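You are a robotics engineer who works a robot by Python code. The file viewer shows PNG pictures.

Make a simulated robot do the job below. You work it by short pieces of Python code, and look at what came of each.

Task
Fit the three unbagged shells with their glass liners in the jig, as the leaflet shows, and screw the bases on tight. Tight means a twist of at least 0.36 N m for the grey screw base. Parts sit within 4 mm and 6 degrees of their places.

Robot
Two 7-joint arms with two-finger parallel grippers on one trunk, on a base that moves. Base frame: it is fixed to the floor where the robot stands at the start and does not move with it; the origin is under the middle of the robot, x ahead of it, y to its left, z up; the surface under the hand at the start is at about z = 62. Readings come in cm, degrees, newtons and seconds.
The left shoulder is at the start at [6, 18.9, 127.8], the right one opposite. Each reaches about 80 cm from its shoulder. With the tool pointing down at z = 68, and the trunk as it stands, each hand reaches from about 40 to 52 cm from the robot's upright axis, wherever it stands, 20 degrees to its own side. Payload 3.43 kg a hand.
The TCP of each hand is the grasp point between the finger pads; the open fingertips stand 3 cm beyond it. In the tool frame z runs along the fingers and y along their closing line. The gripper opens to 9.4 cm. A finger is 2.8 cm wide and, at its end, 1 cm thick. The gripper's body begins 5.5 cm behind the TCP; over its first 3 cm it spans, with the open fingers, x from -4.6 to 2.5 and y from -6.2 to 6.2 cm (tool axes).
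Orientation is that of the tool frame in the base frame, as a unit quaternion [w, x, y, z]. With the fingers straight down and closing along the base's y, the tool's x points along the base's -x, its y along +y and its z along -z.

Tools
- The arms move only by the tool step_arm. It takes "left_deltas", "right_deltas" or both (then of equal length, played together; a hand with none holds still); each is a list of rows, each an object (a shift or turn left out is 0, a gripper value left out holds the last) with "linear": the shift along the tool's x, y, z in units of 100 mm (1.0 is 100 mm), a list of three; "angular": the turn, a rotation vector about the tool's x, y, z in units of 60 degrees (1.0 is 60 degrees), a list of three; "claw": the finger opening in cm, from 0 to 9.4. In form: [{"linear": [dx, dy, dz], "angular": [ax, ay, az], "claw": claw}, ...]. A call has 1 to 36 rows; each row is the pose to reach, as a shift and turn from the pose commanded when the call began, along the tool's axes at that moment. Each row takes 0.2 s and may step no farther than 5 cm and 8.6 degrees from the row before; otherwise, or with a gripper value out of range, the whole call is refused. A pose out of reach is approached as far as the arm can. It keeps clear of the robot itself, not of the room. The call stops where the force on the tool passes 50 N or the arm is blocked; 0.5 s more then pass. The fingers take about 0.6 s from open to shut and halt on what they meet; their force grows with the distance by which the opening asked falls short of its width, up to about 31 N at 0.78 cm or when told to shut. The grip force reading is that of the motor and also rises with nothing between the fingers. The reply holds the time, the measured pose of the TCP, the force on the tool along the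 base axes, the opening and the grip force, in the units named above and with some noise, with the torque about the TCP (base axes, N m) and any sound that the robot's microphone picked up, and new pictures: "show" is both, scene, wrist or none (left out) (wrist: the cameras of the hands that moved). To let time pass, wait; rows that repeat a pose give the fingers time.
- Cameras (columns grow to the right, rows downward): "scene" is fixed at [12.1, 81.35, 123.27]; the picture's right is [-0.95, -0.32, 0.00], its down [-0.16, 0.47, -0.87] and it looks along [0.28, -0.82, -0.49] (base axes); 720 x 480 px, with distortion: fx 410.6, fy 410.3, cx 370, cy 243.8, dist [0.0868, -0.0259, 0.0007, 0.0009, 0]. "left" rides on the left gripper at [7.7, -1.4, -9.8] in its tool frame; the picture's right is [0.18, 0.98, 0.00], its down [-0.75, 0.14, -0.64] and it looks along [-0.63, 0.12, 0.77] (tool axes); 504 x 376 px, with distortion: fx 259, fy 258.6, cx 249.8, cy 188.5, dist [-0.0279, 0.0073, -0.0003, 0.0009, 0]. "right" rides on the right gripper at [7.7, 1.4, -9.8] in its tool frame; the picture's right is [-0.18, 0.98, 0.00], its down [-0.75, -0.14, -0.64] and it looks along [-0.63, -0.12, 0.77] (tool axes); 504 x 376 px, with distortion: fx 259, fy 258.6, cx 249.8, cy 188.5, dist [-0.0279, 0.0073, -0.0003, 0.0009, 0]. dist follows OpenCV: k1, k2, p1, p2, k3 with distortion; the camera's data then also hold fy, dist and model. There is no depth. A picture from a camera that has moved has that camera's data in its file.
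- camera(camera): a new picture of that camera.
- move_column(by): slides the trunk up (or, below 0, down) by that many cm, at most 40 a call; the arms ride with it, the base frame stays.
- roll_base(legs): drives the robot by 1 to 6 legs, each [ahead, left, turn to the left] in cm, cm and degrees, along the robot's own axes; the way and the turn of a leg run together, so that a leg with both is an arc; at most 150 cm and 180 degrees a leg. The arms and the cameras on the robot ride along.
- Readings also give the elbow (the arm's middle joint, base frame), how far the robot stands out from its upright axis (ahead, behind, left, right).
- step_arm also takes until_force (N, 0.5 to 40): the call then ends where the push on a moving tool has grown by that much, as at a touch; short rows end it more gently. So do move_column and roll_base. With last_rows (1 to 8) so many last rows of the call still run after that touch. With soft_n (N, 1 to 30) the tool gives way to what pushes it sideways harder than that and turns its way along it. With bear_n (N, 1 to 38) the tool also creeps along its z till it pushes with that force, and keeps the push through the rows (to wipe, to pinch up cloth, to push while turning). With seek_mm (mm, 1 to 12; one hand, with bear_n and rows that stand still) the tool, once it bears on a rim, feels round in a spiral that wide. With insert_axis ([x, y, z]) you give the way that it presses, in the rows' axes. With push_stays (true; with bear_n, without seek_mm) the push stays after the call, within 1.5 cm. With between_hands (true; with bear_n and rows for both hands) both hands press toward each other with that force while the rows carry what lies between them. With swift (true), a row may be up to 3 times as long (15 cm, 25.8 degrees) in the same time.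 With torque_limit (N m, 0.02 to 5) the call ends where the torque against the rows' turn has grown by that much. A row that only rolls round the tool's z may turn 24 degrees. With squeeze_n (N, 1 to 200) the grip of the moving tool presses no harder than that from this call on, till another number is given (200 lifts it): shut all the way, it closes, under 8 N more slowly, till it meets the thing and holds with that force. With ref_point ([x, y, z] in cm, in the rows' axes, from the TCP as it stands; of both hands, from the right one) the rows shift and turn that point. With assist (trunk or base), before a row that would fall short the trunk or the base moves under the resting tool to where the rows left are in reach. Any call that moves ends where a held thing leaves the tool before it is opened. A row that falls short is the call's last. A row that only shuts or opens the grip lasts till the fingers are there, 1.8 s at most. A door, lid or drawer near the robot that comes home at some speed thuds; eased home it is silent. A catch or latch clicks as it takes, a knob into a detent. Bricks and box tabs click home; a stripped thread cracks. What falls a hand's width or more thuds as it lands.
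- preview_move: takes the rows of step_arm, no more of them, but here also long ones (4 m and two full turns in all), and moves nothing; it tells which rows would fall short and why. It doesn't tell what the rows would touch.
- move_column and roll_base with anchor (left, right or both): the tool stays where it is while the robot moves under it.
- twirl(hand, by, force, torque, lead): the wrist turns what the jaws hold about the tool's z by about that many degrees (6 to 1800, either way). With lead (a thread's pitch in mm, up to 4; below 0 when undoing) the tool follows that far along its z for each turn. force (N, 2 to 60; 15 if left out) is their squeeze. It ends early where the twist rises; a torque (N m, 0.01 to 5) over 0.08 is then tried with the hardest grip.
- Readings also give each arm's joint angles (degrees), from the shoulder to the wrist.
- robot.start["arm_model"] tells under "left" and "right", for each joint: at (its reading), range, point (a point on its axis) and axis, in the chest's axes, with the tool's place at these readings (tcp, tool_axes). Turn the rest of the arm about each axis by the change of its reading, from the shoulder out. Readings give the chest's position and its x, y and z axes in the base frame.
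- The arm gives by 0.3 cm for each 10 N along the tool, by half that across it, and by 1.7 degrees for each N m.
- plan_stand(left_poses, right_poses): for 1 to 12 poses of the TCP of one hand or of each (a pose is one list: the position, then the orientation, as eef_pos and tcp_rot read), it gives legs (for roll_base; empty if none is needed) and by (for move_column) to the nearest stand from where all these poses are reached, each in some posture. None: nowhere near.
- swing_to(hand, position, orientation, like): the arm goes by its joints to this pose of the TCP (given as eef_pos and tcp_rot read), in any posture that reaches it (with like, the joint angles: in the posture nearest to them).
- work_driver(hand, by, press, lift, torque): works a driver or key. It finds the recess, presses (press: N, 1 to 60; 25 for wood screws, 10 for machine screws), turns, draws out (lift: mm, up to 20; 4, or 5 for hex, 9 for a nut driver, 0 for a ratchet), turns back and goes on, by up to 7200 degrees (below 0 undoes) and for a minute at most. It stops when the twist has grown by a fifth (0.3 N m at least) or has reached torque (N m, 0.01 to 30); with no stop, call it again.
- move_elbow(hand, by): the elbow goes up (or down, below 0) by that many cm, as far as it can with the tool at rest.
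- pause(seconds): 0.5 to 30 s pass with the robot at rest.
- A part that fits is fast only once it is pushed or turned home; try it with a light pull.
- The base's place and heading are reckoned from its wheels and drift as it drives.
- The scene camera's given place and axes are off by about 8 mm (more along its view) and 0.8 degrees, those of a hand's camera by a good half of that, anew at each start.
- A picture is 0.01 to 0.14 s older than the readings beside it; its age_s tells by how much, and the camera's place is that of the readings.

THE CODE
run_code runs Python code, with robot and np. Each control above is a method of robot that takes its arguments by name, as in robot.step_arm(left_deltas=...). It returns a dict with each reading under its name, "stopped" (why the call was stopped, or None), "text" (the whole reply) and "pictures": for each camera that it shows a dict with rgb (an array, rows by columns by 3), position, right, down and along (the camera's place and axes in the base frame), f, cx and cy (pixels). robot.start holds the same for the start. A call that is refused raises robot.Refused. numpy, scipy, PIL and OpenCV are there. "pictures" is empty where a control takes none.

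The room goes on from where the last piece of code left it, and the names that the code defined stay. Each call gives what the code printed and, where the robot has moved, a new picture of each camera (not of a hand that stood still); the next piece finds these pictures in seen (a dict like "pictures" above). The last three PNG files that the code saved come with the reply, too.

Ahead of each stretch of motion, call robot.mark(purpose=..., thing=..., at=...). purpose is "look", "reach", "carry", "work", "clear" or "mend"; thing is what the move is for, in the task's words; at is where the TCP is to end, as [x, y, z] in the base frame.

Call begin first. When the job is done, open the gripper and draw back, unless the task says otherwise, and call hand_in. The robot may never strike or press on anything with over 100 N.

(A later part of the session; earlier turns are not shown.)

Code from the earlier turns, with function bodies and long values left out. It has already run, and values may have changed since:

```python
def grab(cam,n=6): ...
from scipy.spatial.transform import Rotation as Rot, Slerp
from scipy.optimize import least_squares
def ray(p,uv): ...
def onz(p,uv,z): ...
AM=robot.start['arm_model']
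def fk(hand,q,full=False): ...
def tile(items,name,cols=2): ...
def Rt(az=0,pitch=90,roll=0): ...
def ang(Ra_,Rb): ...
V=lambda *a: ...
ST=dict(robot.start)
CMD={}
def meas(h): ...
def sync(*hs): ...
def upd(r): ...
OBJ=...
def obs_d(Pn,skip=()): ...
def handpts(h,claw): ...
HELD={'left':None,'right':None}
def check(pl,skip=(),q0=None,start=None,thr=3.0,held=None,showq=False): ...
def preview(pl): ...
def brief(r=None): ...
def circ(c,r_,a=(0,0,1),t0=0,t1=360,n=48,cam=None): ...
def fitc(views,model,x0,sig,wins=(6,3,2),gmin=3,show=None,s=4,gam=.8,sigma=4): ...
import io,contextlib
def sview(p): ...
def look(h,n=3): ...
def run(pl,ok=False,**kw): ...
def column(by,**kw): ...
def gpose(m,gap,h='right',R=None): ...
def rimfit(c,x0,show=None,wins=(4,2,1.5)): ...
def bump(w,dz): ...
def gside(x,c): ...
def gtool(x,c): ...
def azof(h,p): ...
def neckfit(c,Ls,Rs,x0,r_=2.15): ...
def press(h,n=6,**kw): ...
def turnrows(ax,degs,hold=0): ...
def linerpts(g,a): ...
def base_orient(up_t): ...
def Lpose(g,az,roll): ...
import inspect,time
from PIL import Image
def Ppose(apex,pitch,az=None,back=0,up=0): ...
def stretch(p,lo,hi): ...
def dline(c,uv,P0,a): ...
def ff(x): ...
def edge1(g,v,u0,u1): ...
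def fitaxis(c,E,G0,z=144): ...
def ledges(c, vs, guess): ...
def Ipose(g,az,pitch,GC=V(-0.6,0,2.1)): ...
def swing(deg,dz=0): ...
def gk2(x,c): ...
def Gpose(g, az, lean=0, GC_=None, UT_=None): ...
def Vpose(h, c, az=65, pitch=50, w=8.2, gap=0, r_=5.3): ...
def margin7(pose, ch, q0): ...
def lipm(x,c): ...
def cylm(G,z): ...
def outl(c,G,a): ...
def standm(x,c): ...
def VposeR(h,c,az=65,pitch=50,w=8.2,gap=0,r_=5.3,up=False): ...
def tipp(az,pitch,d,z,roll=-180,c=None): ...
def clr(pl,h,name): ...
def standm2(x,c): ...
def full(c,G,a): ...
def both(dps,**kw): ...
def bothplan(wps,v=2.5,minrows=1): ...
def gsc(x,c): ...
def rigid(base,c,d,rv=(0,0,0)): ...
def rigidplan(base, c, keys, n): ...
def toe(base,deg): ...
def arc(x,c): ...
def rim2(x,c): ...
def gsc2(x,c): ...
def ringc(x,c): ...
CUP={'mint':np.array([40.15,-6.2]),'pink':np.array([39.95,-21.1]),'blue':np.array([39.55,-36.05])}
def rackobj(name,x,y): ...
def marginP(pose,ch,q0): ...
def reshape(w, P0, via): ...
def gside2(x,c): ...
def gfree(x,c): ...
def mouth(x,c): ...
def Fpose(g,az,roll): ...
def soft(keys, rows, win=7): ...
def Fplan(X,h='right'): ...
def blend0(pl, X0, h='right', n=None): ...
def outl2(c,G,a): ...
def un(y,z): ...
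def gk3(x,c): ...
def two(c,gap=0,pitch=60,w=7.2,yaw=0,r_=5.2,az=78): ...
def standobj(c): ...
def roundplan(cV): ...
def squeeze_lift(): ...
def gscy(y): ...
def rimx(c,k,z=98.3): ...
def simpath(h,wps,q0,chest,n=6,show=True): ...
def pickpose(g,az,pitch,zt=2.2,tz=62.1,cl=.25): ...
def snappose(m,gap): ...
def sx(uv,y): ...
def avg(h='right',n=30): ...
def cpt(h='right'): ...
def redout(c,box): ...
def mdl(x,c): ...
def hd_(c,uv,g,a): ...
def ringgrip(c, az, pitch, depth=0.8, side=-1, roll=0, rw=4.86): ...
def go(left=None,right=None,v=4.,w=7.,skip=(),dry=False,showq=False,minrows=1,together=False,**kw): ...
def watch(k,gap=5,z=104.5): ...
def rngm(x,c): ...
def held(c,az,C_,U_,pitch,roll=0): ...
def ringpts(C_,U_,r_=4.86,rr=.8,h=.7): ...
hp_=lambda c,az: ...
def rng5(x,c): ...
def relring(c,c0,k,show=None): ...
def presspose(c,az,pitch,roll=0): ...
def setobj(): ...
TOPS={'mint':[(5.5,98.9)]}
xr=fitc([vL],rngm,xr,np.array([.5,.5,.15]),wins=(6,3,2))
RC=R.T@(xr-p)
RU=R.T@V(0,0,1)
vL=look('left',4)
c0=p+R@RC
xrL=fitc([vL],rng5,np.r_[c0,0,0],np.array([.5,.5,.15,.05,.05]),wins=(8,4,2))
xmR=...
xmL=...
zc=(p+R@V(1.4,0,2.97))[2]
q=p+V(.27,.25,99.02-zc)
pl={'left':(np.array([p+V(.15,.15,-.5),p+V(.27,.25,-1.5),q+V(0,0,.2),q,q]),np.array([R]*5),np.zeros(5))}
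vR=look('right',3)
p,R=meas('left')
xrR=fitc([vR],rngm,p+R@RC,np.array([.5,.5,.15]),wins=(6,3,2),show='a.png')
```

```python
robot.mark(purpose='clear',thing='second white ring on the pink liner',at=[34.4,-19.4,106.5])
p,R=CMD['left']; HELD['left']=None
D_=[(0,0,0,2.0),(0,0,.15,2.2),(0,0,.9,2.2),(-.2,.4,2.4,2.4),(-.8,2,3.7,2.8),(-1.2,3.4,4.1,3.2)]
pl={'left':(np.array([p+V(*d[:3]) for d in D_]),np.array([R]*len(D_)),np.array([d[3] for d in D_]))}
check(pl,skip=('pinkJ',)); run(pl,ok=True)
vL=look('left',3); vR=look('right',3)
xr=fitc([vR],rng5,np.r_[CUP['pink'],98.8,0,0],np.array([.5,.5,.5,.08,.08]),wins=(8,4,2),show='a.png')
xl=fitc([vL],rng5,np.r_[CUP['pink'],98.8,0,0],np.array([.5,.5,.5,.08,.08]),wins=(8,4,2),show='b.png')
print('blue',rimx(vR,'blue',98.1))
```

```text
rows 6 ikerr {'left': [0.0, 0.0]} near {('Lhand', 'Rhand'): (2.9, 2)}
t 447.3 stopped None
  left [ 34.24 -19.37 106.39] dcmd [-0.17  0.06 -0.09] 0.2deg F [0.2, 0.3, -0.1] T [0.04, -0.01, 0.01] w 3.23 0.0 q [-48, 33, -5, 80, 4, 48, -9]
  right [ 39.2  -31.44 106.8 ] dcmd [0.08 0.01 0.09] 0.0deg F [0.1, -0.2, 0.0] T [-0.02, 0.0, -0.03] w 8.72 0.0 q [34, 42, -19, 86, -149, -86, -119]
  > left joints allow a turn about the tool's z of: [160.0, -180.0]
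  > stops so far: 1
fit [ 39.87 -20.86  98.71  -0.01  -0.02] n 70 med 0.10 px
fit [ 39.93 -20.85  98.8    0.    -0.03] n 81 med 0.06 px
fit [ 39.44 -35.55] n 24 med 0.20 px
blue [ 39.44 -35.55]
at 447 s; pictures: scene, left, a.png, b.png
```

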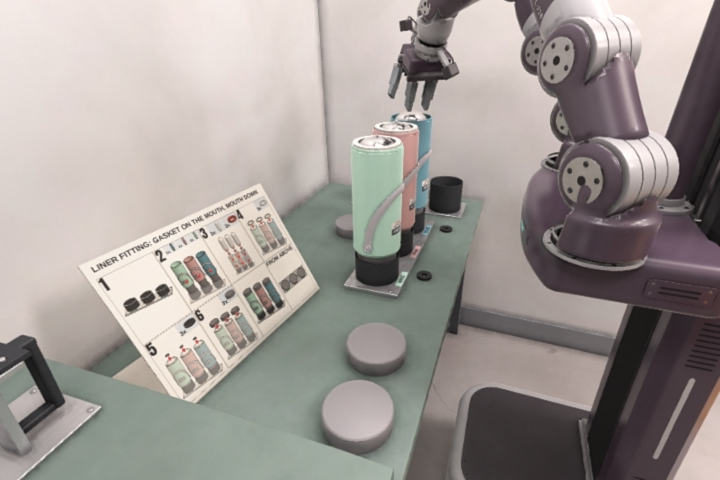

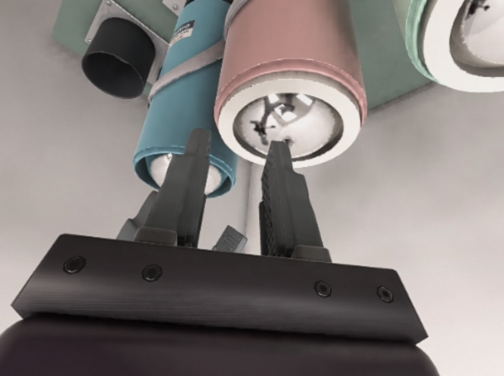

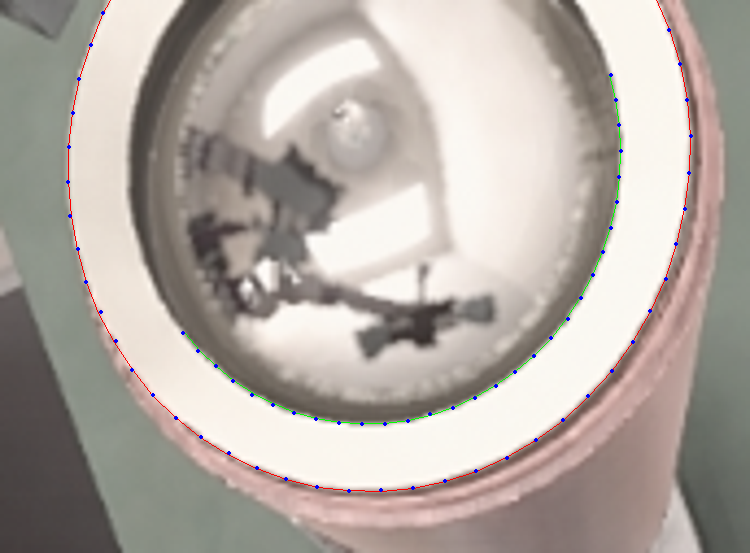

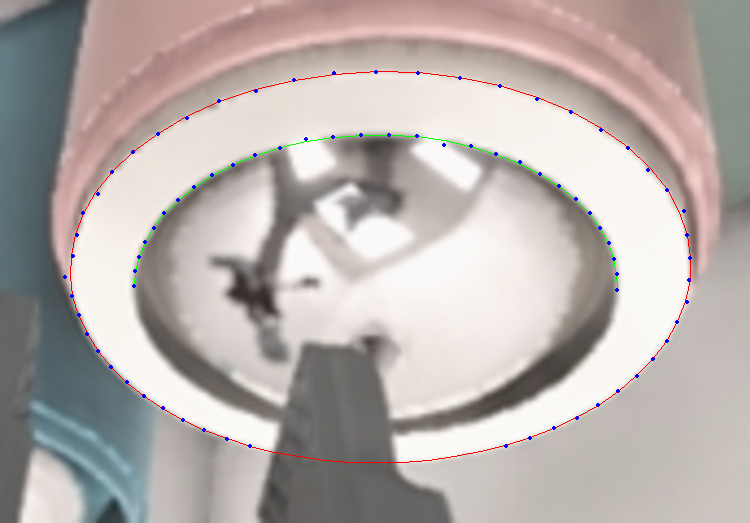

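```python
TOPS['pink']=[(5.5,98.9)]; CUP['pink']=np.array([39.9,-20.86]); CUP['blue']=np.array([39.5,-35.65]); setobj()
def ik3(h,pos,R,q0,chest,j3,it=40):
    lim=np.array(AM[h]['range']); q=np.array(q0,float); q[2]=j3; tgt=pos-chest; idx=[0,1,3,4,5,6]
    for _ in range(it):
        T,A,Pj,Ax=fk(h,q,True); e=np.r_[tgt-T,20*Rot.from_matrix(R@A.T).as_rotvec()]
        if np.linalg.norm(e)<.03: break
        J=np.r_[np.cross(Ax,T-Pj).T,20*Ax.T][:,idx]; dq=np.degrees(J.T@np.linalg.solve(J@J.T+.3*np.eye(6),e)); dq*=min(1,25/max(np.abs(dq).max(),1e-9))
        q[idx]=np.clip(q[idx]+dq,lim[idx,0],lim[idx,1])
    return q,np.linalg.norm(e)
def armclr(h,q,chest,w=3.2,skip=('table','chest','B3')):
    T,A,Pj,_=fk(h,q,True); Pj=Pj+chest; hp=handpts(h,w)
    Pn=np.vstack([np.c_[hp[:,:3]@A.T+T+chest,hp[:,3]],[np.r_[Pj[a]+(Pj[b]-Pj[a])*t,r_] for a,b,r_ in((3,5,4.8),(1,3,5.3)) for t in np.linspace(0,1,10)]])
    d={k:float((v-Pn[:,3]).min()) for k,v in obs_d(Pn[:,:3],skip).items() if k not in skip}; k=min(d,key=d.get); return round(d[k],1),k
R3c=V(75.4,-7.5,63.45); res=[]; t0=time.time()
for xb in(2,6,10):
  for yb in(-14,-8,-2,4):
    for cz in(98,104.5,111):
      ch=V(xb,yb,cz); sh=ch+V(5.9,18.9,0); a0=np.degrees(np.arctan2(R3c[1]-sh[1],R3c[0]-sh[0]))
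      for pt in(45,55,65):
        for side in(-1,):
            g=ringgrip(R3c,a0-5,pt,side=side); q,e=ik3('left',*g,[a0,80,0,50,0,-10,0],ch,10)
            if e<.1 and q[3]>22: res.append((armclr('left',q,ch),xb,yb,cz,pt,side,round(a0-5),q.round(0)))
res.sort(key=lambda r:-r[0][0]); print(time.time()-t0)
for r in res[:24]: print(r)
```

```text
3.1693060398101807
((0.5, 'leaflet'), 10, 4, 98, 55, -1, -32, array([-31.,  79.,  10.,  43.,   2.,  14.,  -3.]))
((0.4, 'leaflet'), 10, 4, 98, 45, -1, -32, array([-31.,  77.,  10.,  55.,  -5.,  -6.,   5.]))
((0.4, 'leaflet'), 10, 4, 104.5, 55, -1, -32, array([-31.,  94.,  10.,  23.,   2.,  18.,  -2.]))
((0.3, 'mintJ'), 6, 4, 98, 45, -1, -31, array([-29.,  86.,  10.,  33.,   7.,   7.,  -8.]))
((0.3, 'leaflet'), 10, 4, 104.5, 45, -1, -32, array([-31.,  90.,  10.,  40.,  -7.,  -5.,   7.]))
((-1.1, 'mintJ'), 10, -2, 98, 45, -1, -27, array([-27.,  73.,  10.,  66.,  -2., -13.,   2.]))
((-1.1, 'mintJ'), 10, -2, 98, 55, -1, -27, array([-27.,  73.,  10.,  56.,   4.,   6.,  -4.]))
((-1.1, 'mintJ'), 10, -2, 104.5, 45, -1, -27, array([-27.,  84.,  10.,  54.,  -2., -13.,   2.]))
((-1.2, 'mintJ'), 10, -14, 104.5, 55, -1, -17, array([-16.,  79.,  10.,  61.,  -2.,  -5.,   1.]))
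((-1.2, 'mintJ'), 10, -2, 104.5, 55, -1, -27, array([-27.,  85.,  10.,  44.,   4.,   6.,  -4.]))
((-1.3, 'mintJ'), 10, -2, 111, 45, -1, -27, array([-27., 100.,  10.,  33.,  -4.,  -8.,   3.]))
((-1.4, 'mintJ'), 10, -14, 104.5, 65, -1, -17, array([-16.,  81.,  10.,  50.,   0.,  14.,  -1.]))
((-1.5, 'mintJ'), 10, -8, 104.5, 55, -1, -22, array([-22.,  81.,  10.,  55., -10.,  -1.,  10.]))
((-1.8, 'mintJ'), 10, -2, 98, 65, -1, -27, array([-27.,  78.,  10.,  41.,   1.,  27.,  -1.]))
((-1.8, 'mintJ'), 10, -2, 104.5, 65, -1, -27, array([-27.,  93.,  10.,  22.,   0.,  30.,  -1.]))
((-1.9, 'mintJ'), 10, -14, 111, 55, -1, -17, array([-16.,  92.,  10.,  46.,  -3.,  -3.,   2.]))
((-1.9, 'mintJ'), 10, -8, 98, 55, -1, -22, array([-22.,  70.,  10.,  65.,   4.,   0.,  -4.]))
((-2.0, 'mintJ'), 10, -14, 104.5, 45, -1, -17, array([-16.,  80.,  10.,  68.,  -1., -23.,   0.]))
((-2.0, 'mintJ'), 10, -8, 104.5, 45, -1, -22, array([-22.,  82.,  10.,  62.,  -1., -19.,   1.]))
((-2.1, 'mintJ'), 6, -2, 98, 45, -1, -26, array([-25.,  79.,  10.,  49., -13.,  -3.,  12.]))
((-2.1, 'mintJ'), 6, -2, 98, 55, -1, -26, array([-25.,  83.,  10.,  34.,   2.,  19.,  -2.]))
((-2.1, 'mintJ'), 10, -14, 98, 55, -1, -17, array([-16.,  68.,  10.,  71.,  -2.,  -4.,   2.]))
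((-2.1, 'mintJ'), 10, -8, 98, 45, -1, -22, array([-22.,  70.,  10.,  73.,  -1., -18.,   1.]))
((-2.2, 'mintJ'), 6, -2, 104.5, 45, -1, -26, array([-25.,  93.,  10.,  31.,  38.,   1., -38.]))
at 447 s; pictures: none, as the robot has not moved
```

```python
p_=grab('scene',8); cS=sview(p_)
a=Image.fromarray((255*(cS['rgb']/255.)**.7).astype(np.uint8)).crop((380,190,640,480)).resize((780,870),Image.BICUBIC)
b=Image.fromarray((255*(robot.start['pictures']['scene']['rgb']/255.)**.7).astype(np.uint8)).crop((380,190,640,480)).resize((780,870),Image.BICUBIC)
tile([a,b],'a.png',2); print(robot.start['text'][-900:])
res=[]
for xb in(12,14):
  for yb in(-26,-20,-14,-8,-2,4):
    for cz in(104.5,111,116):
      ch=V(xb,yb,cz); sh=ch+V(5.9,18.9,0); a0=np.degrees(np.arctan2(R3c[1]-sh[1],R3c[0]-sh[0]))
      for pt in(55,65,75):
        for j3 in(-8,10):
            g=ringgrip(R3c,a0-5,pt,side=-1); q,e=ik3('left',*g,[a0,80,0,50,0,-10,0],ch,j3)
            if e<.1 and q[3]>22: res.append((armclr('left',q,ch),xb,yb,cz,pt,round(a0-5),q.round(0)))
res.sort(key=lambda r:-r[0][0])
for r in res[:20]: print(r)
```

```text
clock: 0.0
left_eef_pos: [34.76, -4.26, 107.95]
left_tcp_rot: [-0.001, 0.0, 1.0, 0.001]
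left_wrist_force: [-0.5, 0.4, -0.6]
left_torque: [-0.01, 0.0, -0.03]
left_width: 9.41
left_grasp_force: 0.0
left_joint angles: [-38.6, 28.8, 14.7, 108.9, 0.0, 27.6, 38.6]
left_elbow: [22.58, 5.75, 150.82]
right_eef_pos: [34.29, -42.83, 106.46]
right_tcp_rot: [-0.001, 0.0, 1.0, 0.001]
right_wrist_force: [-0.8, -0.1, 0.9]
right_torque: [-0.01, 0.02, 0.02]
right_width: 9.39
right_grasp_force: 0.0
right_joint angles: [40.4, 25.8, 24.6, 102.1, 0.0, 27.4, -40.4]
right_elbow: [22.15, -32.43, 149.58]
trunk travel left (down, up): [-85.0, 14.0]
robot x, y, heading: [-0.3, -0.48, 0.0]
stands out: [40.3, 23.0, 27.9, 49.2]
chest position: [0.12, -0.14, 127.71]
chest axes: [[1.0, 0.0, -0.0013], [0.0, 1.0, 0.0014], [0.0013, -0.0014, 1.0]]
((4.3, 'mintJ'), 14, -26, 116, 65, -5, array([ -6., 104.,  -8.,  58.,  -2.,   1.,   2.]))
((3.7, 'mintJ'), 14, -26, 116, 55, -5, array([ -6., 104.,  -8.,  66.,   1., -17.,  -0.]))
((3.7, 'mintJ'), 14, -26, 116, 65, -5, array([-6., 96., 10., 46., -2.,  3.,  2.]))
((3.6, 'mintJ'), 14, -26, 111, 55, -5, array([ -6.,  94.,  -8.,  78.,   1., -19.,  -0.]))
((3.6, 'mintJ'), 14, -26, 111, 65, -5, array([-6., 93., -8., 71.,  4., -1., -4.]))
((3.4, 'mintJ'), 14, -26, 111, 65, -5, array([-6., 85., 10., 59., -7.,  0.,  7.]))
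((3.4, 'mintJ'), 14, -20, 116, 65, -12, array([-12., 104.,  -8.,  56.,  -1.,   3.,   1.]))
((3.3, 'mintJ'), 14, -26, 111, 55, -5, array([ -6.,  85.,  10.,  67.,   1., -18.,  -0.]))
((3.1, 'mintJ'), 14, -26, 116, 55, -5, array([ -6.,  96.,  10.,  54.,   1., -15.,  -0.]))
((3.1, 'mintJ'), 14, -20, 111, 65, -12, array([-12.,  94.,  -8.,  69.,   5.,  -0.,  -5.]))
((3.1, 'mintJ'), 14, -14, 111, 65, -18, array([-18.,  95.,  -8.,  65.,  -0.,   3.,   0.]))
((3.0, 'mintJ'), 14, -20, 111, 55, -12, array([-12.,  94.,  -8.,  77.,   0., -18.,  -0.]))
((2.8, 'mintJ'), 12, -26, 111, 55, -5, array([ -5.,  96.,  -8.,  72.,   0., -14.,  -0.]))
((2.8, 'mintJ'), 14, -26, 111, 75, -5, array([-6., 96., -8., 59., -0., 18.,  1.]))
((2.8, 'mintJ'), 14, -20, 111, 55, -12, array([-12.,  86.,  10.,  66.,   0., -17.,  -0.]))
((2.8, 'mintJ'), 14, -20, 111, 65, -12, array([-12.,  86.,  10.,  58.,  -2.,   1.,   2.]))
((2.7, 'mintJ'), 14, -14, 111, 65, -18, array([-18.,  87.,  10.,  54.,  -0.,   4.,  -0.]))
((2.6, 'mintJ'), 12, -26, 111, 65, -5, array([-5., 96., -8., 63., -1.,  4.,  1.]))
((2.6, 'mintJ'), 14, -20, 116, 55, -12, array([-12., 104.,  -8.,  64.,   1., -15.,  -0.]))
((2.6, 'mintJ'), 14, -14, 111, 55, -18, array([-18.,  95.,  -8.,  74.,   0., -16.,  -0.]))
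at 447 s; pictures: a.png
```

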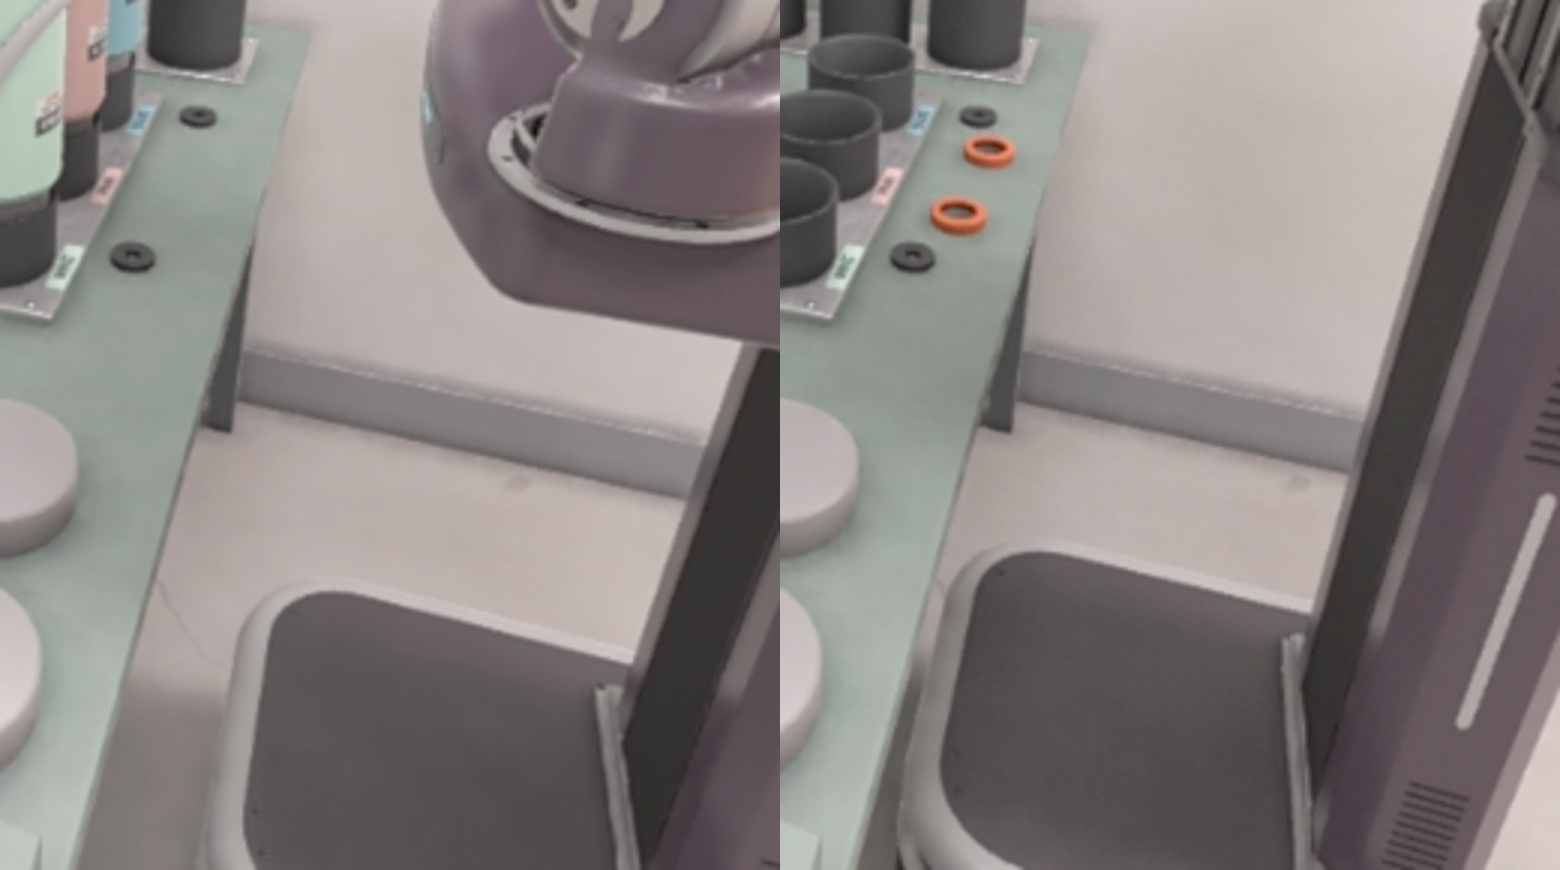

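```python
print('leg foot',onz(cS,(456.7,333.3),0),onz(cS,(448,332),0),'base corner',onz(cS,(500,388),24))
OBJ['rack2']=[(57.6,-56.7,5.7,62,72.6)]; OBJ['rack1']=[(44.1,-56.6,5.7,62,72.6)]
P3c=V(58.6,-45.4,62.9)
def padgrip(c,az,pitch,roll=0,xo=0,depth=.62):
    # c: centre of the pad's top face; the fingertips' end face reaches 'depth' below it, xo along the tool's x
    R=Rt(az,pitch,roll); return (np.array(c,float)-V(0,0,depth)-R@V(xo,0,3),R)
for xb,yb,cz in((14,-26,116),(14,-24,116),(13,-26,114)):
    ch=V(xb,yb,cz); print(ch)
    for nm,h,ws,q0 in(('R3','left',[ringgrip(R3c+V(-3,0,34),-8,60),ringgrip(R3c+V(-1,0,15),-8,63),ringgrip(R3c,-8,63)],ST['left_joint angles']),('P3','right',[padgrip(P3c+V(-2,0,42),70,85,-180),padgrip(P3c+V(0,0,15),70,95,-180),padgrip(P3c,70,97,-180)],ST['right_joint angles'])):
        p0,R0=CMD[h]; st=(p0+ch-np.array(ST['chest position']),R0)
        qs=simpath(h,[('s',st)]+[(nm,w) for w in ws],q0,ch,n=10,show=False)
        for q in qs[1:]: print('  ',nm,q.round(0),armclr(h,q,ch,6 if h=='right' else 3.2))
```

```text
leg foot [ 20.99 -64.81   0.  ] [ 24.75 -64.41   0.  ] base corner [  3.64 -16.03  24.  ]
[ 14. -26. 116.]
   R3 [ -5.  35.  11. 100.  13.   5. -16.] (9.2, 'wallB')
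   R3 [ -5.  52.  42.  57.  33.   2. -36.] (6.4, 'leaflet')
   R3 [ -5.  91.  23.  37.  32.   2. -35.] (2.5, 'mintJ')
   P3 [   7.   30.  -19.  126. -164.  -41.  -89.] (11.2, 'blueJ')
   P3 [   2.   69.   -9.  112. -164.   -7.  -88.] (6.2, 'rack2')
   P3 [   1.  100.  -19.   95. -164.   -3.  -87.] (0.6, 'rack2')
[ 14. -24. 116.]
   R3 [ -8.  36.   9. 100.  -1.   5.   1.] (9.2, 'wallB')
   R3 [-8. 65. 13. 79. -1. -4.  1.] (6.4, 'leaflet')
   R3 [-8. 97.  6. 51. -5. -1.  4.] (3.6, 'mintJ')
   P3 [  10.   31.  -19.  126. -164.  -41.  -92.] (11.2, 'blueJ')
   P3 [   5.   69.   -9.  112. -164.   -7.  -90.] (6.2, 'rack2')
   P3 [   4.  100.  -19.   95. -164.   -3.  -90.] (0.6, 'rack2')
[ 13. -26. 114.]
   R3 [ -5.  35.   8.  98.   8.   9. -10.] (9.2, 'wallB')
   R3 [ -5.  54.  31.  65.  30.   3. -33.] (6.4, 'leaflet')
   R3 [ -5.  89.  19.  43.  30.   3. -32.] (2.4, 'mintJ')
   P3 [   8.   23.   -7.  117. -164.  -45.  -89.] (11.2, 'blueJ')
   P3 [   2.   70.  -17.  116. -164.  -10.  -88.] (6.1, 'rack2')
   P3 [   1.   90.   -7.   90. -164.   -5.  -87.] (0.5, 'rack2')
at 447 s; pictures: none, as the robot has not moved
```

```python
ch=V(14,-24,116); h='right'; p0,R0=CMD[h]; st=(p0+ch-np.array(ST['chest position']),R0)
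for az,pt in((90,85),(90,90),(90,97),(100,92),(80,90),(90,105)):
    ws=[padgrip(P3c+V(-2,0,42),85,75,-180),padgrip(P3c+V(0,0,15),az,pt-3,-180,-.6),padgrip(P3c,az,pt,-180,-.6)]
    print(az,pt); qs=simpath(h,[('s',st)]+[('P3',w) for w in ws],ST['right_joint angles'],ch,n=10,show=False)
    for q in qs[2:]: print('  ',q.round(0),armclr(h,q,ch,6), '%.1f'%ang(fk(h,q)[1],ws[-1][1]))
```

```text
90 85
   [   8.   59.   13.   96. -150.  -16. -127.] (7.0, 'rack2') 3.0
   [   6.   88.    7.   76. -152.  -11. -124.] (0.7, 'rack2') 0.0
90 90
   [   5.   69.   -9.  109. -164.  -12. -111.] (7.1, 'rack2') 3.1
   [   4.   97.  -12.   89. -164.   -6. -110.] (1.4, 'rack2') 1.8
90 97
   [   4.   73.  -18.  117. -164.   -5. -110.] (7.1, 'rack2') 8.6
   [  -1.   93.   -5.   89.  -97.    7. -172.] (2.6, 'rack2') 3.8
100 92
   [   5.   70.  -12.  112. -164.  -10. -120.] (6.6, 'rack2') 4.6
   [   3.   94.   -8.   89. -164.   -3. -119.] (1.3, 'rack2') 3.1
80 90
   [   5.   65.   -1.  105. -164.  -11. -101.] (7.1, 'rack2') 3.0
   [   4.   97.  -12.   89. -164.   -6. -100.] (1.4, 'rack2') 1.8
90 105
   [  -4.   75.  -19.  121.  -94.   12. -172.] (5.8, 'blueJ') 6.5
   [  -6.   96.   -9.   91.  -92.   15. -172.] (3.8, 'blueJ') 4.3
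at 447 s; pictures: none, as the robot has not moved
```

```python
for az,pt in((-30,70),(-45,70),(-60,70),(-60,78),(-75,75),(-90,78),(-45,62)):
    ws=[padgrip(P3c+V(-3,0,42),az,62,0),padgrip(P3c+V(0,0,15),az,pt,0,.5),padgrip(P3c,az,pt,0,.5)]
    print(az,pt); qs=simpath(h,[('P3',w) for w in ws],[5,25,0,115,40,20,20],ch,n=10,show=False)
    for q in qs: print('  ',q.round(0),armclr(h,q,ch,6), '%.1f'%ang(fk(h,q)[1],ws[-1][1]))
```

```text
-30 70
   [ -6.   5.  12. 132. -62.  18.  94.] (10.6, 'blueJ') 8.0
   [  -2.   26.   70.   69. -108.   11.  138.] (1.1, 'blueJ') 0.0
   [  -2.   61.   72.   34. -115.   11.  146.] (-1.2, 'blueJ') 0.0
-45 70
   [-10.  11.   5. 131. -57.  27. 105.] (11.3, 'blueJ') 8.0
   [  -5.   40.   47.   85. -108.   16.  156.] (3.1, 'blueJ') 0.0
   [  -5.   67.   56.   49. -107.   16.  156.] (-0.1, 'blueJ') 0.0
-60 70
   [-13.  17.   1. 127. -49.  36. 114.] (11.6, 'blueJ') 8.0
   [ -6.  50.  29.  94. -94.  18. 159.] (4.8, 'blueJ') 0.0
   [ -6.  73.  42.  57. -91.  18. 156.] (1.1, 'blueJ') 0.0
-60 78
   [-13.  17.   1. 127. -49.  36. 114.] (11.6, 'blueJ') 16.0
   [ -2.  55.  18.  99. -76.  11. 137.] (5.7, 'rack2') 0.0
   [ -2.  79.  26.  69. -86.  11. 147.] (0.6, 'rack2') 0.0
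-75 75
   [-14.  22.  -1. 122. -42.  45. 121.] (11.0, 'blueJ') 13.0
   [ -4.  58.  14.  99. -67.  16. 145.] (6.2, 'rack2') 0.0
   [ -4.  83.  18.  72. -75.  15. 153.] (2.4, 'rack2') 0.0
-90 78
   [-13.  27.  -3. 116. -35.  53. 128.] (10.6, 'blueJ') 16.0
   [ -3.  61.   8. 100. -45.  17. 137.] (6.7, 'rack2') 0.0
   [ -3.  87.   9.  75. -53.  15. 144.] (2.5, 'rack2') 0.0
-45 62
   [-10.  11.   5. 131. -57.  27. 105.] (11.3, 'blueJ') 0.0
   [  -9.   31.   66.   73. -108.   23.  160.] (0.9, 'blueJ') 0.0
   [  -9.   65.   71.   34. -105.   23.  157.] (-3.4, 'blueJ') 0.0
at 447 s; pictures: none, as the robot has not moved
```

```python
B3c=V(56.1,-30.2,65.2)
def twoB(c,gap=0,pitch=60,w=7.2,az=78,yaw=0,r_=6.15,dz=-1.1):
    return two(np.array(c,float)+V(0,0,dz),gap,pitch,w,yaw,r_,az)
for xb,yb,cz in((14,-30,116),(14,-30,110),(10,-30,110),(14,-34,112),(6,-30,106)):
    ch=V(xb,yb,cz); print(ch)
    for az,pt in((-60,75),(-80,75)):
        ws=[padgrip(P3c+V(-3,0,42),az,62,0),padgrip(P3c+V(0,0,15),az,pt,0,.5),padgrip(P3c,az,pt,0,.5)]
        qs=simpath('left',[('P3',w) for w in ws],[-40,25,0,105,20,40,-40],ch,n=10,show=False); q=qs[-1]; print('  P3',az,pt,q.round(0),armclr('left',q,ch,6),'%.1f'%ang(fk('left',q)[1],ws[-1][1]))
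    for az,pt in((78,60),(90,65),(90,75)):
        for h,q0 in(('left',[-18,26,-5,105,36,44,-82]),('right',[8,25,-6,108,-144,-55,-107])):
            ws=[twoB(B3c+V(0,0,z),0,pt,az=az)[h][:2] for z in(40,20,0)]
            q=simpath(h,[('B3',w) for w in ws],q0,ch,n=10,show=False)[-1]; print('  B3',h,az,pt,q.round(0),armclr(h,q,ch,7.2),'%.1f'%ang(fk(h,q)[1],ws[-1][1]))
```

```text
[ 14. -30. 116.]
  P3 -60 75 [-39. 100.   0.  52.  20.  15. -40.] (-1.9, 'blueJ') 0.0
  P3 -80 75 [-37. 102.  -0.  47.  27.  23. -67.] (-1.3, 'blueJ') 0.0
  B3 left 78 60 [  -3.   65.   66.   38.   86.   29. -158.] (-0.9, 'mintJ') 0.0
  B3 right 78 60 [  -2.   65.   66.   38.  -95.  -29. -158.] (2.7, 'blueJ') 0.0
  B3 left 90 65 [  -5.   75.   38.   58.   75.   26. -159.] (3.1, 'pinkJ') 0.0
  B3 right 90 65 [  -4.   75.   39.   58. -106.  -26. -158.] (4.7, 'blueJ') 0.0
  B3 left 90 75 [ -11.   76.   28.   69.   73.   15. -152.] (2.7, 'pinkJ') 0.0
  B3 right 90 75 [ -10.   76.   27.   70. -106.  -15. -154.] (4.4, 'blueJ') 0.0
[ 14. -30. 110.]
  P3 -60 75 [-39.  85.   6.  63.  24.  13. -43.] (-1.4, 'blueJ') 0.0
  P3 -80 75 [-37.  86.   5.  60.  31.  20. -71.] (-0.6, 'blueJ') 0.0
  B3 left 78 60 [  -3.   50.   69.   52.   87.   29. -160.] (-0.8, 'mintJ') 0.0
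  B3 right 78 60 [  -2.   50.   69.   52.  -94.  -29. -160.] (2.7, 'blueJ') 0.0
  B3 left 90 65 [  -5.   62.   39.   71.   77.   26. -160.] (3.3, 'pinkJ') 0.0
  B3 right 90 65 [  -4.   62.   39.   70. -104.  -26. -160.] (4.7, 'blueJ') 0.0
  B3 left 90 75 [ -11.   64.   28.   80.   73.   15. -152.] (2.7, 'pinkJ') 0.0
  B3 right 90 75 [ -10.   65.   27.   81. -106.  -15. -154.] (4.4, 'blueJ') 0.0
[ 10. -30. 110.]
  P3 -60 75 [-37.  92.   1.  53.  16.  21. -38.] (-3.8, 'blueJ') 0.0
  P3 -80 75 [-35.  95.  -1.  48.  22.  29. -64.] (-2.8, 'blueJ') 0.0
  B3 left 78 60 [  -3.   63.   41.   66.   88.   29. -160.] (-0.7, 'mintJ') 0.0
  B3 right 78 60 [  -2.   63.   42.   65.  -93.  -29. -160.] (2.7, 'blueJ') 0.0
  B3 left 90 65 [  -4.   78.    9.   81.   70.   26. -153.] (2.6, 'pinkJ') 0.0
  B3 right 90 65 [  -3.   76.   13.   79. -111.  -27. -153.] (4.7, 'blueJ') 0.0
  B3 left 90 75 [ -10.   75.   11.   82.   56.   18. -134.] (1.4, 'pinkJ') 0.0
  B3 right 90 75 [  -9.   74.   13.   80. -125.  -18. -135.] (3.3, 'blueJ') 0.0
[ 14. -34. 112.]
  P3 -60 75 [-35.  83.  12.  64.  41.   9. -64.] (-0.4, 'blueJ') 0.0
  P3 -80 75 [-33.  86.   8.  63.  41.  17. -85.] (0.3, 'blueJ') 0.0
  B3 left 78 60 [   4.   55.   68.   47.   80.   30. -159.] (-0.4, 'mintJ') 0.0
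  B3 right 78 60 [  -9.   56.   66.   48.  -87.  -28. -159.] (2.7, 'blueJ') 0.0
  B3 left 90 65 [   1.   65.   40.   66.   71.   26. -160.] (3.0, 'pinkJ') 0.0
  B3 right 90 65 [ -10.   68.   35.   69.  -98.  -25. -160.] (4.7, 'blueJ') 0.0
  B3 left 90 75 [  -5.   67.   30.   77.   72.   16. -156.] (2.8, 'pinkJ') 0.0
  B3 right 90 75 [ -16.   70.   26.   77. -105.  -15. -148.] (4.3, 'blueJ') 0.0
[  6. -30. 106.]
  P3 -60 75 [-34.  92.  -2.  47.  13.  31. -36.] (-5.4, 'blueJ') 0.0
  P3 -80 75 [-32.  97.  -6.  41.  17.  40. -60.] (-4.8, 'blueJ') 0.0
  B3 left 78 60 [  -2.   70.   15.   82.   81.   29. -153.] (-1.3, 'mintJ') 0.0
  B3 right 78 60 [  -1.   70.   15.   82. -100.  -30. -153.] (2.7, 'blueJ') 0.0
  B3 left 90 65 [  -4.   77.    3.   79.   56.   31. -137.] (0.5, 'mintJ') 0.0
  B3 right 90 65 [  -3.   74.    9.   76. -125.  -31. -137.] (3.3, 'blueJ') 0.0
  B3 left 90 75 [  -9.   74.    4.   80.   38.   24. -117.] (-0.7, 'pinkJ') 0.0
  B3 right 90 75 [  -8.   72.    9.   77. -142.  -25. -117.] (1.5, 'blueJ') 0.0
at 447 s; pictures: none, as the robot has not moved
```

```python
for ch in(V(14,-24,116),V(14,-30,113)):
    print(ch)
    for j3 in(0,15,30,45,60):
        for az,pt in((90,96),):
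            g=padgrip(P3c,az,pt,-180,-.6); q,e=ik3('right',*g,[0,80,0,70,-120,-10,-140],ch,j3); print('  R',q.round(0),'%.1f'%e,armclr('right',q,ch,6))
    for j3 in(15,30,45,60):
        g=padgrip(P3c,-80,72,0,.5); q,e=ik3('left',*g,[-35,85,0,60,40,20,-80],ch,j3); print('  L',q.round(0),'%.1f'%e,armclr('left',q,ch,6))
```

```text
[ 14. -24. 116.]
  R [  -0.   92.    0.   78. -164.  -12.  -61.] 16.0 (2.6, 'rack2')
  R [  -0.   85.   15.   68. -164.  -13.  -64.] 15.0 (2.9, 'rack2')
  R [  -0.   78.   30.   57. -164.  -16.  -69.] 13.6 (3.4, 'rack2')
  R [  -0.   73.   45.   43. -164.  -20.  -73.] 12.3 (4.0, 'rack2')
  R [  -0.   69.   60.   25. -164.  -26.  -78.] 11.3 (2.2, 'blueJ')
  L [-42.  97.  15.  29.  22.  25. -56.] 1.1 (-1.8, 'pinkJ')
  L [-42. 111.  30.   2.  13.  49. -45.] 2.6 (-9.1, 'pinkJ')
  L [-42.  82.  45.   6.  17.  35. -51.] 29.2 (-1.3, 'pinkJ')
  L [-42.  89.  60.   2.  14.  51. -45.] 30.1 (-9.1, 'pinkJ')
[ 14. -30. 113.]
  R [  -9.   86.    0.   86.  -34.   11. -172.] 19.1 (-0.1, 'rack2')
  R [  -9.   79.   15.   73. -164.  -15.  -58.] 14.2 (3.1, 'rack2')
  R [  -9.   72.   30.   62. -164.  -17.  -62.] 13.0 (3.5, 'rack2')
  R [  -9.   67.   45.   49. -164.  -21.  -66.] 12.0 (4.0, 'rack2')
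  R [  -9.   62.   60.   32. -164.  -27.  -69.] 11.1 (3.1, 'blueJ')
  L [-36.  88.  15.  48.  39.  20. -79.] 0.0 (-0.8, 'blueJ')
  L [-36.  83.  30.  34.  32.  23. -72.] 0.0 (-1.6, 'blueJ')
  L [-36.  82.  45.  11.  25.  30. -64.] 0.0 (-2.6, 'blueJ')
  L [-36.  70.  60.   9.  22.  30. -61.] 21.4 (-2.1, 'blueJ')
at 447 s; pictures: none, as the robot has not moved
```

```python
def ikall(h,pos,R,chest,j3,q0=None):
    lim=np.array(AM[h]['range']); q=np.array([0,70,j3,70,20,20,0] if q0 is None else q0,float); q[2]=j3; tgt=pos-chest
    W=tgt-R[:,2]*20.5
    for _ in range(40):
        T,A,Pj,Ax=fk(h,q,True); e=W-Pj[5]
        if np.linalg.norm(e)<.01: break
        J=np.cross(Ax,Pj[5]-Pj).T[:,[0,1,3]]; dq=np.degrees(J.T@np.linalg.solve(J@J.T+.1*np.eye(3),e)); dq*=min(1,25/np.abs(dq).max()); q[[0,1,3]]+=dq; q[3]=max(q[3],2)
    if np.linalg.norm(e)>.2: return []
    out=[]
    for s in((30,20,0),(-150,-20,180),(120,20,90)):
        so=least_squares(lambda x:(fk(h,np.r_[q[:4],x])[1]-R).ravel(),s)
        if so.cost<1e-5:
            x=(so.x+180)%360-180
            for y in(x,np.array([(x[0]+360)%360-180,-x[1],(x[2]+360)%360-180])):
                qq=np.r_[q[:4],y]
                if np.all(qq>=lim[:,0]) and np.all(qq<=lim[:,1]): out.append(qq)
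            break
    return out
for ch in(V(14,-24,116),V(14,-30,113)):
    print(ch)
    for j3 in(0,15,30,45):
        for az,pt in((90,96),(90,90)):
            g=padgrip(P3c,az,pt,-180,-.6)
            for q in ikall('right',*g,ch,j3):
                if q[4]+q[6]<-150: print('  R',pt,q.round(0),armclr('right',q,ch,6))
```

```text
[ 14. -24. 116.]
[ 14. -30. 113.]
at 447 s; pictures: none, as the robot has not moved
```

```python
g=padgrip(P3c,90,96,-180,-.6); ch=V(14,-30,113)
print(ikall('right',*g,ch,15))
q=np.array([0,70,15,70,20,20,0.]); T,A,Pj,Ax=fk('right',q,True); print(T-A[:,2]*20.5-Pj[5], np.linalg.norm(A.T@A-np.eye(3)))
q0_=simpath('right',[('a',padgrip(P3c,90,85,-180,-.6))],[6,88,7,76,-152,-11,-124],ch)
```

```text
[array([ -9.37,  78.89,  15.  ,  76.2 , -28.24,  12.38, 127.09]), array([ -9.37,  78.89,  15.  ,  76.2 , 151.76, -12.38, -52.91])]
[ 0.01 -0.    0.  ] 7.891311677944207e-06
  a        [  -3.   82.    8.   83. -146.   -9. -120.] 0.0 0.0
at 447 s; pictures: none, as the robot has not moved
```

```python
d=ray(cS,(521,222))[0]; o=cS['position']; print('chest front',[(o+d*(y-o[1])/d[1]).round(1) for y in(3,10)])
robot.mark(purpose='reach',thing='third white ring',at=ringgrip(R3c,-8,63)[0].round(1).tolist())
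column(11.5)
ch=np.array(ST['chest position']); off=V(ch[0]-14,ch[1]+26,0)
a=ringgrip(R3c+V(-3,0,36)+off,-8,60); b=padgrip(P3c+V(-2,0,42)+off,85,76,-180,-.8)
pL,RL=CMD['left']
go(left=[(pL+V(3,14,-2),Rt(-38,63,0),3.4),(a[0],a[1],3.4)],right=[(b[0],b[1],6.4)],showq=3)
print([l for l in ST['text'].split('\n') if 'stands' in l or 'elbow' in l])
```

```text
chest front [array([ 7.6,  3. , 87.9]), array([ 8., 10., 91.])]
t 449.2 stopped None
  left [ 34.27 -19.46 117.72] dcmd [0. 0. 0.] 0.0deg F [0.0, 0.1, -0.2] T [0.01, 0.0, 0.03] w 3.23 0.0 q [-48, 34, -8, 82, 4, 47, -9]
  right [ 39.22 -31.6  118.  ] dcmd [0. 0. 0.] 0.0deg F [0.4, 0.1, -0.2] T [-0.01, 0.0, 0.01] w 8.72 0.0 q [34, 42, -20, 87, -149, -86, -120]
  > stops so far: 1
left 0 [ 34. -18. 118.] [-47.  33.  -7.  83.   4.  46.  -9.] 0.0 0.0
right 0 [ 39. -31. 118.] [  34.   37.   -8.   82. -149.  -85. -120.] 0.0 0.0
left 3 [ 37.  -7. 116.] [-37.  21.  -3. 102.   3.  34.  -6.] 0.0 0.0
right 3 [ 38. -27. 115.] [  29.   30.   -5.   93. -152.  -74. -120.] 0.0 0.0
left 6 [ 40.   2. 113.] [-24.  18.   1. 110.   4.  24.  -7.] 0.0 0.0
right 6 [ 37. -23. 112.] [  23.   26.   -2.  102. -155.  -64. -117.] 0.0 0.0
left 9 [ 45.  11. 107.] [-12.  24.   4. 109.   8.  14. -11.] 0.0 0.0
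right 9 [ 36. -20. 109.] [  15.   23.   -0.  108. -158.  -54. -113.] 0.0 0.0
left 12 [ 50.  17. 102.] [ -5.  34.   6. 102.   9.   8. -11.] 0.0 0.0
right 12 [ 35. -17. 107.] [   9.   22.    1.  112. -161.  -48. -107.] 0.0 0.0
rows 13 ikerr {'left': [0.0, 0.0], 'right': [0.0, 0.0]} near {}
every row is in reach
t 452.9 stopped None
  left [ 49.58  16.7  102.15] dcmd [0.01 0.15 0.2 ] 0.3deg F [-0.4, -0.2, 0.0] T [-0.01, -0.02, 0.01] w 3.34 0.0 q [-5, 32, 9, 102, 9, 8, -11]
  right [ 35.07 -16.52 107.51] dcmd [-0.12  0.07  0.13] 0.4deg F [0.2, -0.6, 0.9] T [0.01, 0.0, -0.01] w 6.48 0.0 q [8, 27, -11, 119, -161, -47, -107]
  > left joints allow a turn about the tool's z of: [160.0, -180.0]
  > right joints allow a turn about the tool's z of: [280.0, -60.0]
  > stops so far: 1
['left_elbow: [19.62, 19.63, 139.24]', 'right_elbow: [13.21, -18.03, 144.15]', 'stands out: [59.9, 24.7, 26.0, 29.4]']
at 453 s; pictures: scene, right, left
```

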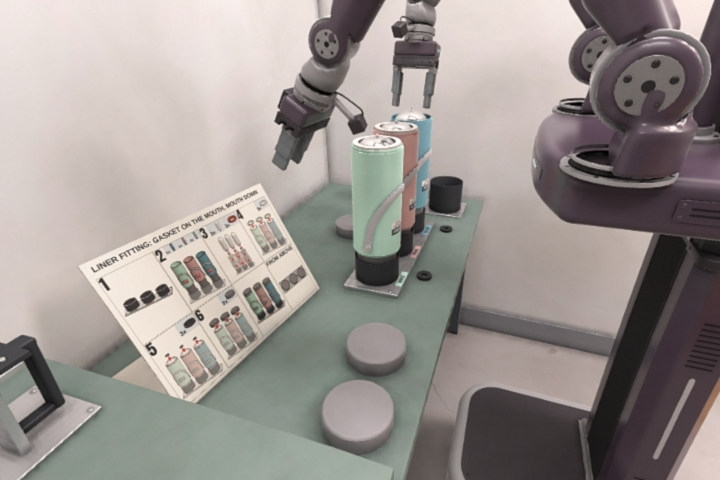

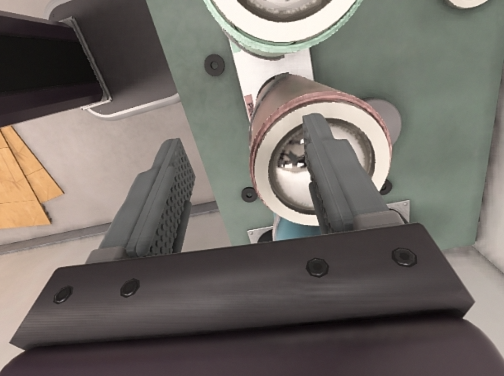

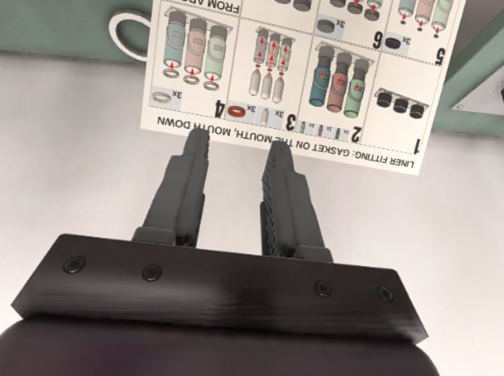

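```python
r=upd(robot.roll_base(legs=[[21.3,-28.8,0]])); sync(); brief(); print(r['text'][-300:])
vL=look('left',3); vR=look('right',3)
```

```text
t 455.6 stopped None
  left [ 71.03 -13.33 102.25] dcmd [0. 0. 0.] 0.0deg F [0.7, -0.7, 0.3] T [0.0, -0.03, -0.01] w 3.34 0.0 q [-5, 32, 9, 102, 9, 8, -11]
  right [ 56.5  -46.25 107.51] dcmd [0. 0. 0.] 0.0deg F [-0.6, 0.5, 1.0] T [0.02, 0.0, -0.01] w 6.48 0.0 q [8, 27, -11, 119, -161, -47, -107]
  > stops so far: 1
lbow: [34.52, -47.69, 144.05]
trunk travel left (down, up): [-73.1, 25.9]
robot x, y, heading: [14.16, -26.47, -0.4]
stands out: [60.0, 24.0, 26.1, 29.4]
chest position: [14.21, -26.71, 115.95]
chest axes: [[0.9999, -0.0131, -0.0025], [0.0131, 0.9999, 0.0008], [0.0025, -0.0008, 1.0]]
stops so far: 1
at 456 s; pictures: scene, right, left
```

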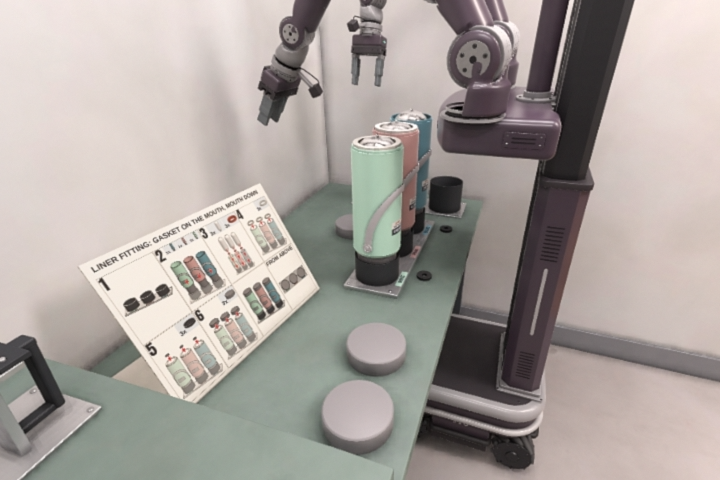

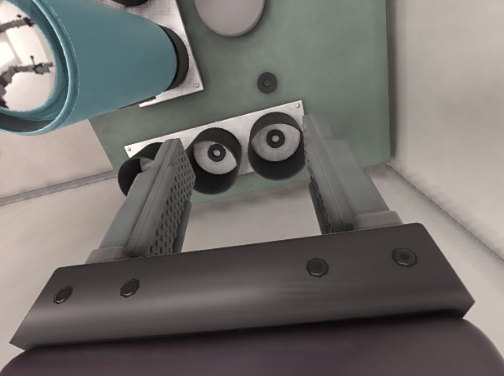

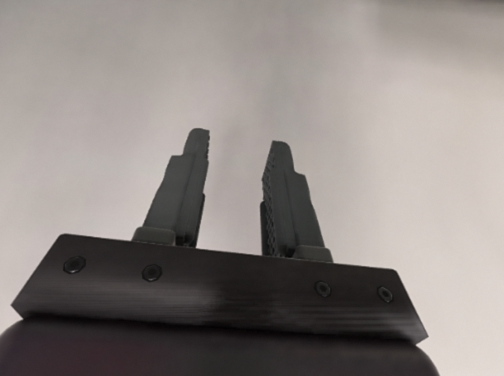

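```python
xb=fitc([vR],lambda x,c:[circ(V(x[0],x[1],98.1),5.47,n=80)],CUP['blue'].copy(),np.array([1,1.]),wins=(8,4,2))
P3c=onz(vR,(267,83),62.9); print('P3',P3c)
xc=fitc([vR],lambda x,c:[circ(V(x[0],x[1],72.5),x[2],n=80)],np.array([57.6,-57,5.65]),np.array([1,1.,.2]),wins=(4,2,1.5),show='a.png')
print('wall',onz(vR,(384,10),62),onz(vR,(388,160),62))
dd=(xb-CUP['blue']); print('drift',dd)
```

```text
fit [ 39.63 -35.94] n 32 med 0.19 px
P3 [ 58.9  -45.67  62.9 ]
fit [ 57.82 -57.25   5.52] n 60 med 0.12 px
wall [ 82.25 -39.2   62.  ] [ 81.58 -68.76  62.  ]
drift [ 0.13 -0.29]
at 456 s; pictures: a.png
```

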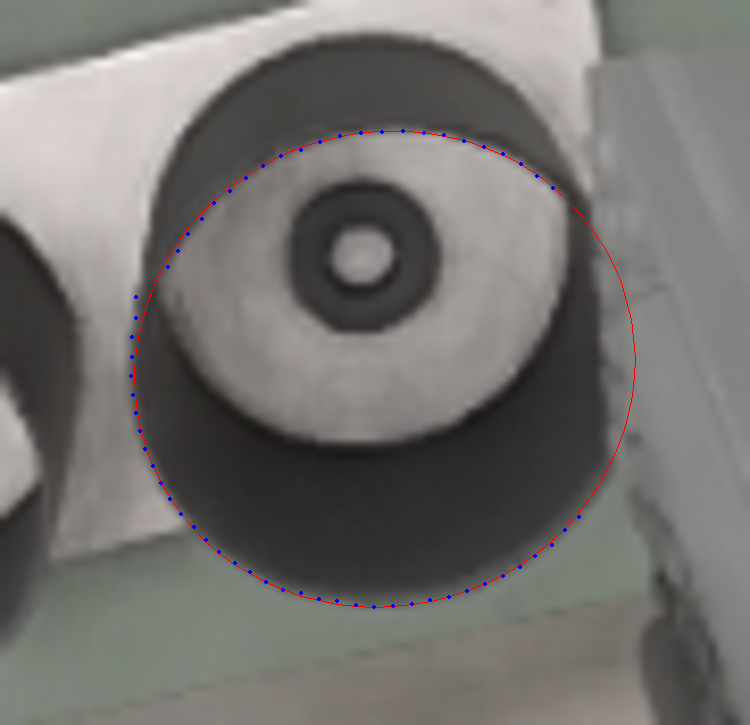

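```python
def shiftall(dd):
    for k in CUP: CUP[k]=CUP[k]+dd[:2]
    for k in OBJ:
        if k[0]=='B' or k.startswith('rack'): OBJ[k]=[(x+dd[0],y+dd[1],r_,a,b) for x,y,r_,a,b in OBJ[k]]
    setobj()
shiftall(dd); R3c=R3c+np.r_[dd,0]; OBJ['rack2']=[(57.85,-57.35,5.65,62,72.6)]
a=ringgrip(R3c+V(-1.5,0,6),-8,63); b=padgrip(P3c+V(0,0,7),90,85,-180,-.8)
a1=ringgrip(R3c+V(-2.5,-.5,20),-8,62); b1=padgrip(P3c+V(0,0,24),88,80,-180,-.8)
pl=go(left=[(a1[0],a1[1],3.4),(a[0],a[1],3.4)],right=[(b1[0],b1[1],6.2),(b[0],b[1],6.2)],showq=3,dry=True)
with contextlib.redirect_stdout(io.StringIO()): r=preview(pl)
print(r['text'], [k for k in r.keys()])
```

```text
left 0 [ 71. -13. 101.] [ -6.  34.   9. 100.   8.   7. -10.] 0.0 0.0
right 0 [ 57. -46. 106.] [   9.   28.   -9.  118. -160.  -45. -108.] 0.0 0.0
left 3 [ 71. -13.  92.] [ -6.  35.  35.  80.  28.   2. -30.] 0.0 0.0
right 3 [ 59. -46.  96.] [   6.   42.   -3.  114. -156.  -30. -114.] 0.0 0.0
left 6 [ 72. -13.  82.] [ -5.  43.  54.  54.  33.   2. -35.] 0.0 0.0
right 6 [ 59. -45.  84.] [   4.   57.    1.  107. -150.  -18. -122.] 0.0 0.0
left 9 [ 73. -13.  73.] [ -5.  64.  51.  36.  33.   3. -36.] 0.0 0.0
right 9 [ 59. -45.  74.] [   2.   75.    3.   94. -147.  -10. -125.] 0.0 0.0
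left 10 [ 73. -13.  72.] [ -5.  67.  49.  35.  33.   3. -36.] 0.0 0.0
right 10 [ 59. -45.  72.] [   2.   77.    3.   92. -148.  -10. -124.] 0.0 0.0
rows 11 ikerr {'left': [0.0, 0.0], 'right': [0.0, 0.0]} near {}
every row is in reach
every row is in reach ['stopped', 'text', 'every row is in reach', 'pictures']
at 456 s; pictures: scene
```

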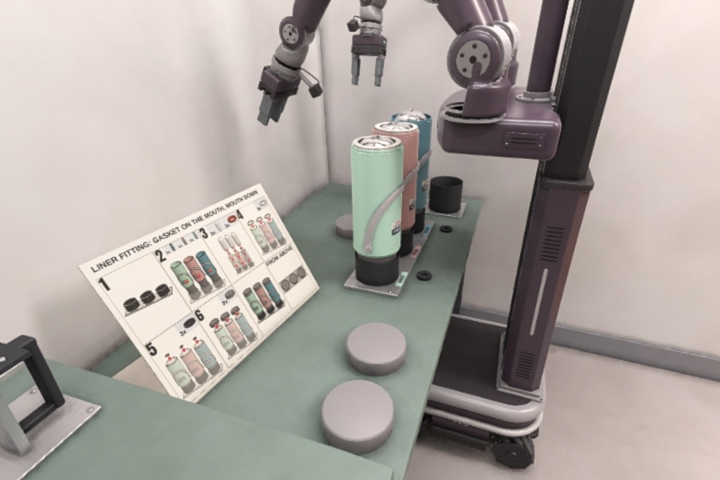

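```python
run(pl)
vL=look('left',4); vR=look('right',4)
R3c=fitc([vL],rngm,R3c,np.array([1.,1.,.15]),wins=(12,5,2),show='a.png')
def padm2(x,c): return [circ(x[:3],x[3],cam=c,t0=90,t1=270,n=30),circ(x[:3],x[4],cam=c,t0=-80,t1=80,n=20),circ(x[:3]-V(0,0,x[5]),x[3],cam=c,t0=-50,t1=50,n=20)]
xp=fitc([vR],padm2,np.r_[P3c,1.95,.7,.9],np.array([1,1,.1,.2,.2,.3]),wins=(8,4,2),show='b.png')
```

```text
t 458.3 stopped None
  left [ 72.77 -12.48  72.07] dcmd [0.11 0.03 0.11] 0.2deg F [-0.2, 0.4, 0.6] T [-0.01, -0.01, 0.0] w 3.34 0.0 q [-4, 65, 53, 33, 31, 3, -34]
  right [ 59.04 -45.05  72.31] dcmd [ 0.14  0.09 -0.03] 0.2deg F [0.4, 0.2, -0.2] T [0.02, 0.01, -0.01] w 6.26 0.1 q [1, 75, 6, 90, -149, -10, -122]
  > left joints allow a turn about the tool's z of: [160.0, -340.0]
  > right joints allow a turn about the tool's z of: [290.0, -60.0]
  > stops so far: 1
fit [75.65 -7.78 63.44] n 87 med 0.11 px
fit [ 59.03 -45.75  62.9    1.98   0.74   0.65] n 70 med 0.10 px
at 458 s; pictures: scene, right, left, a.png, b.png
```

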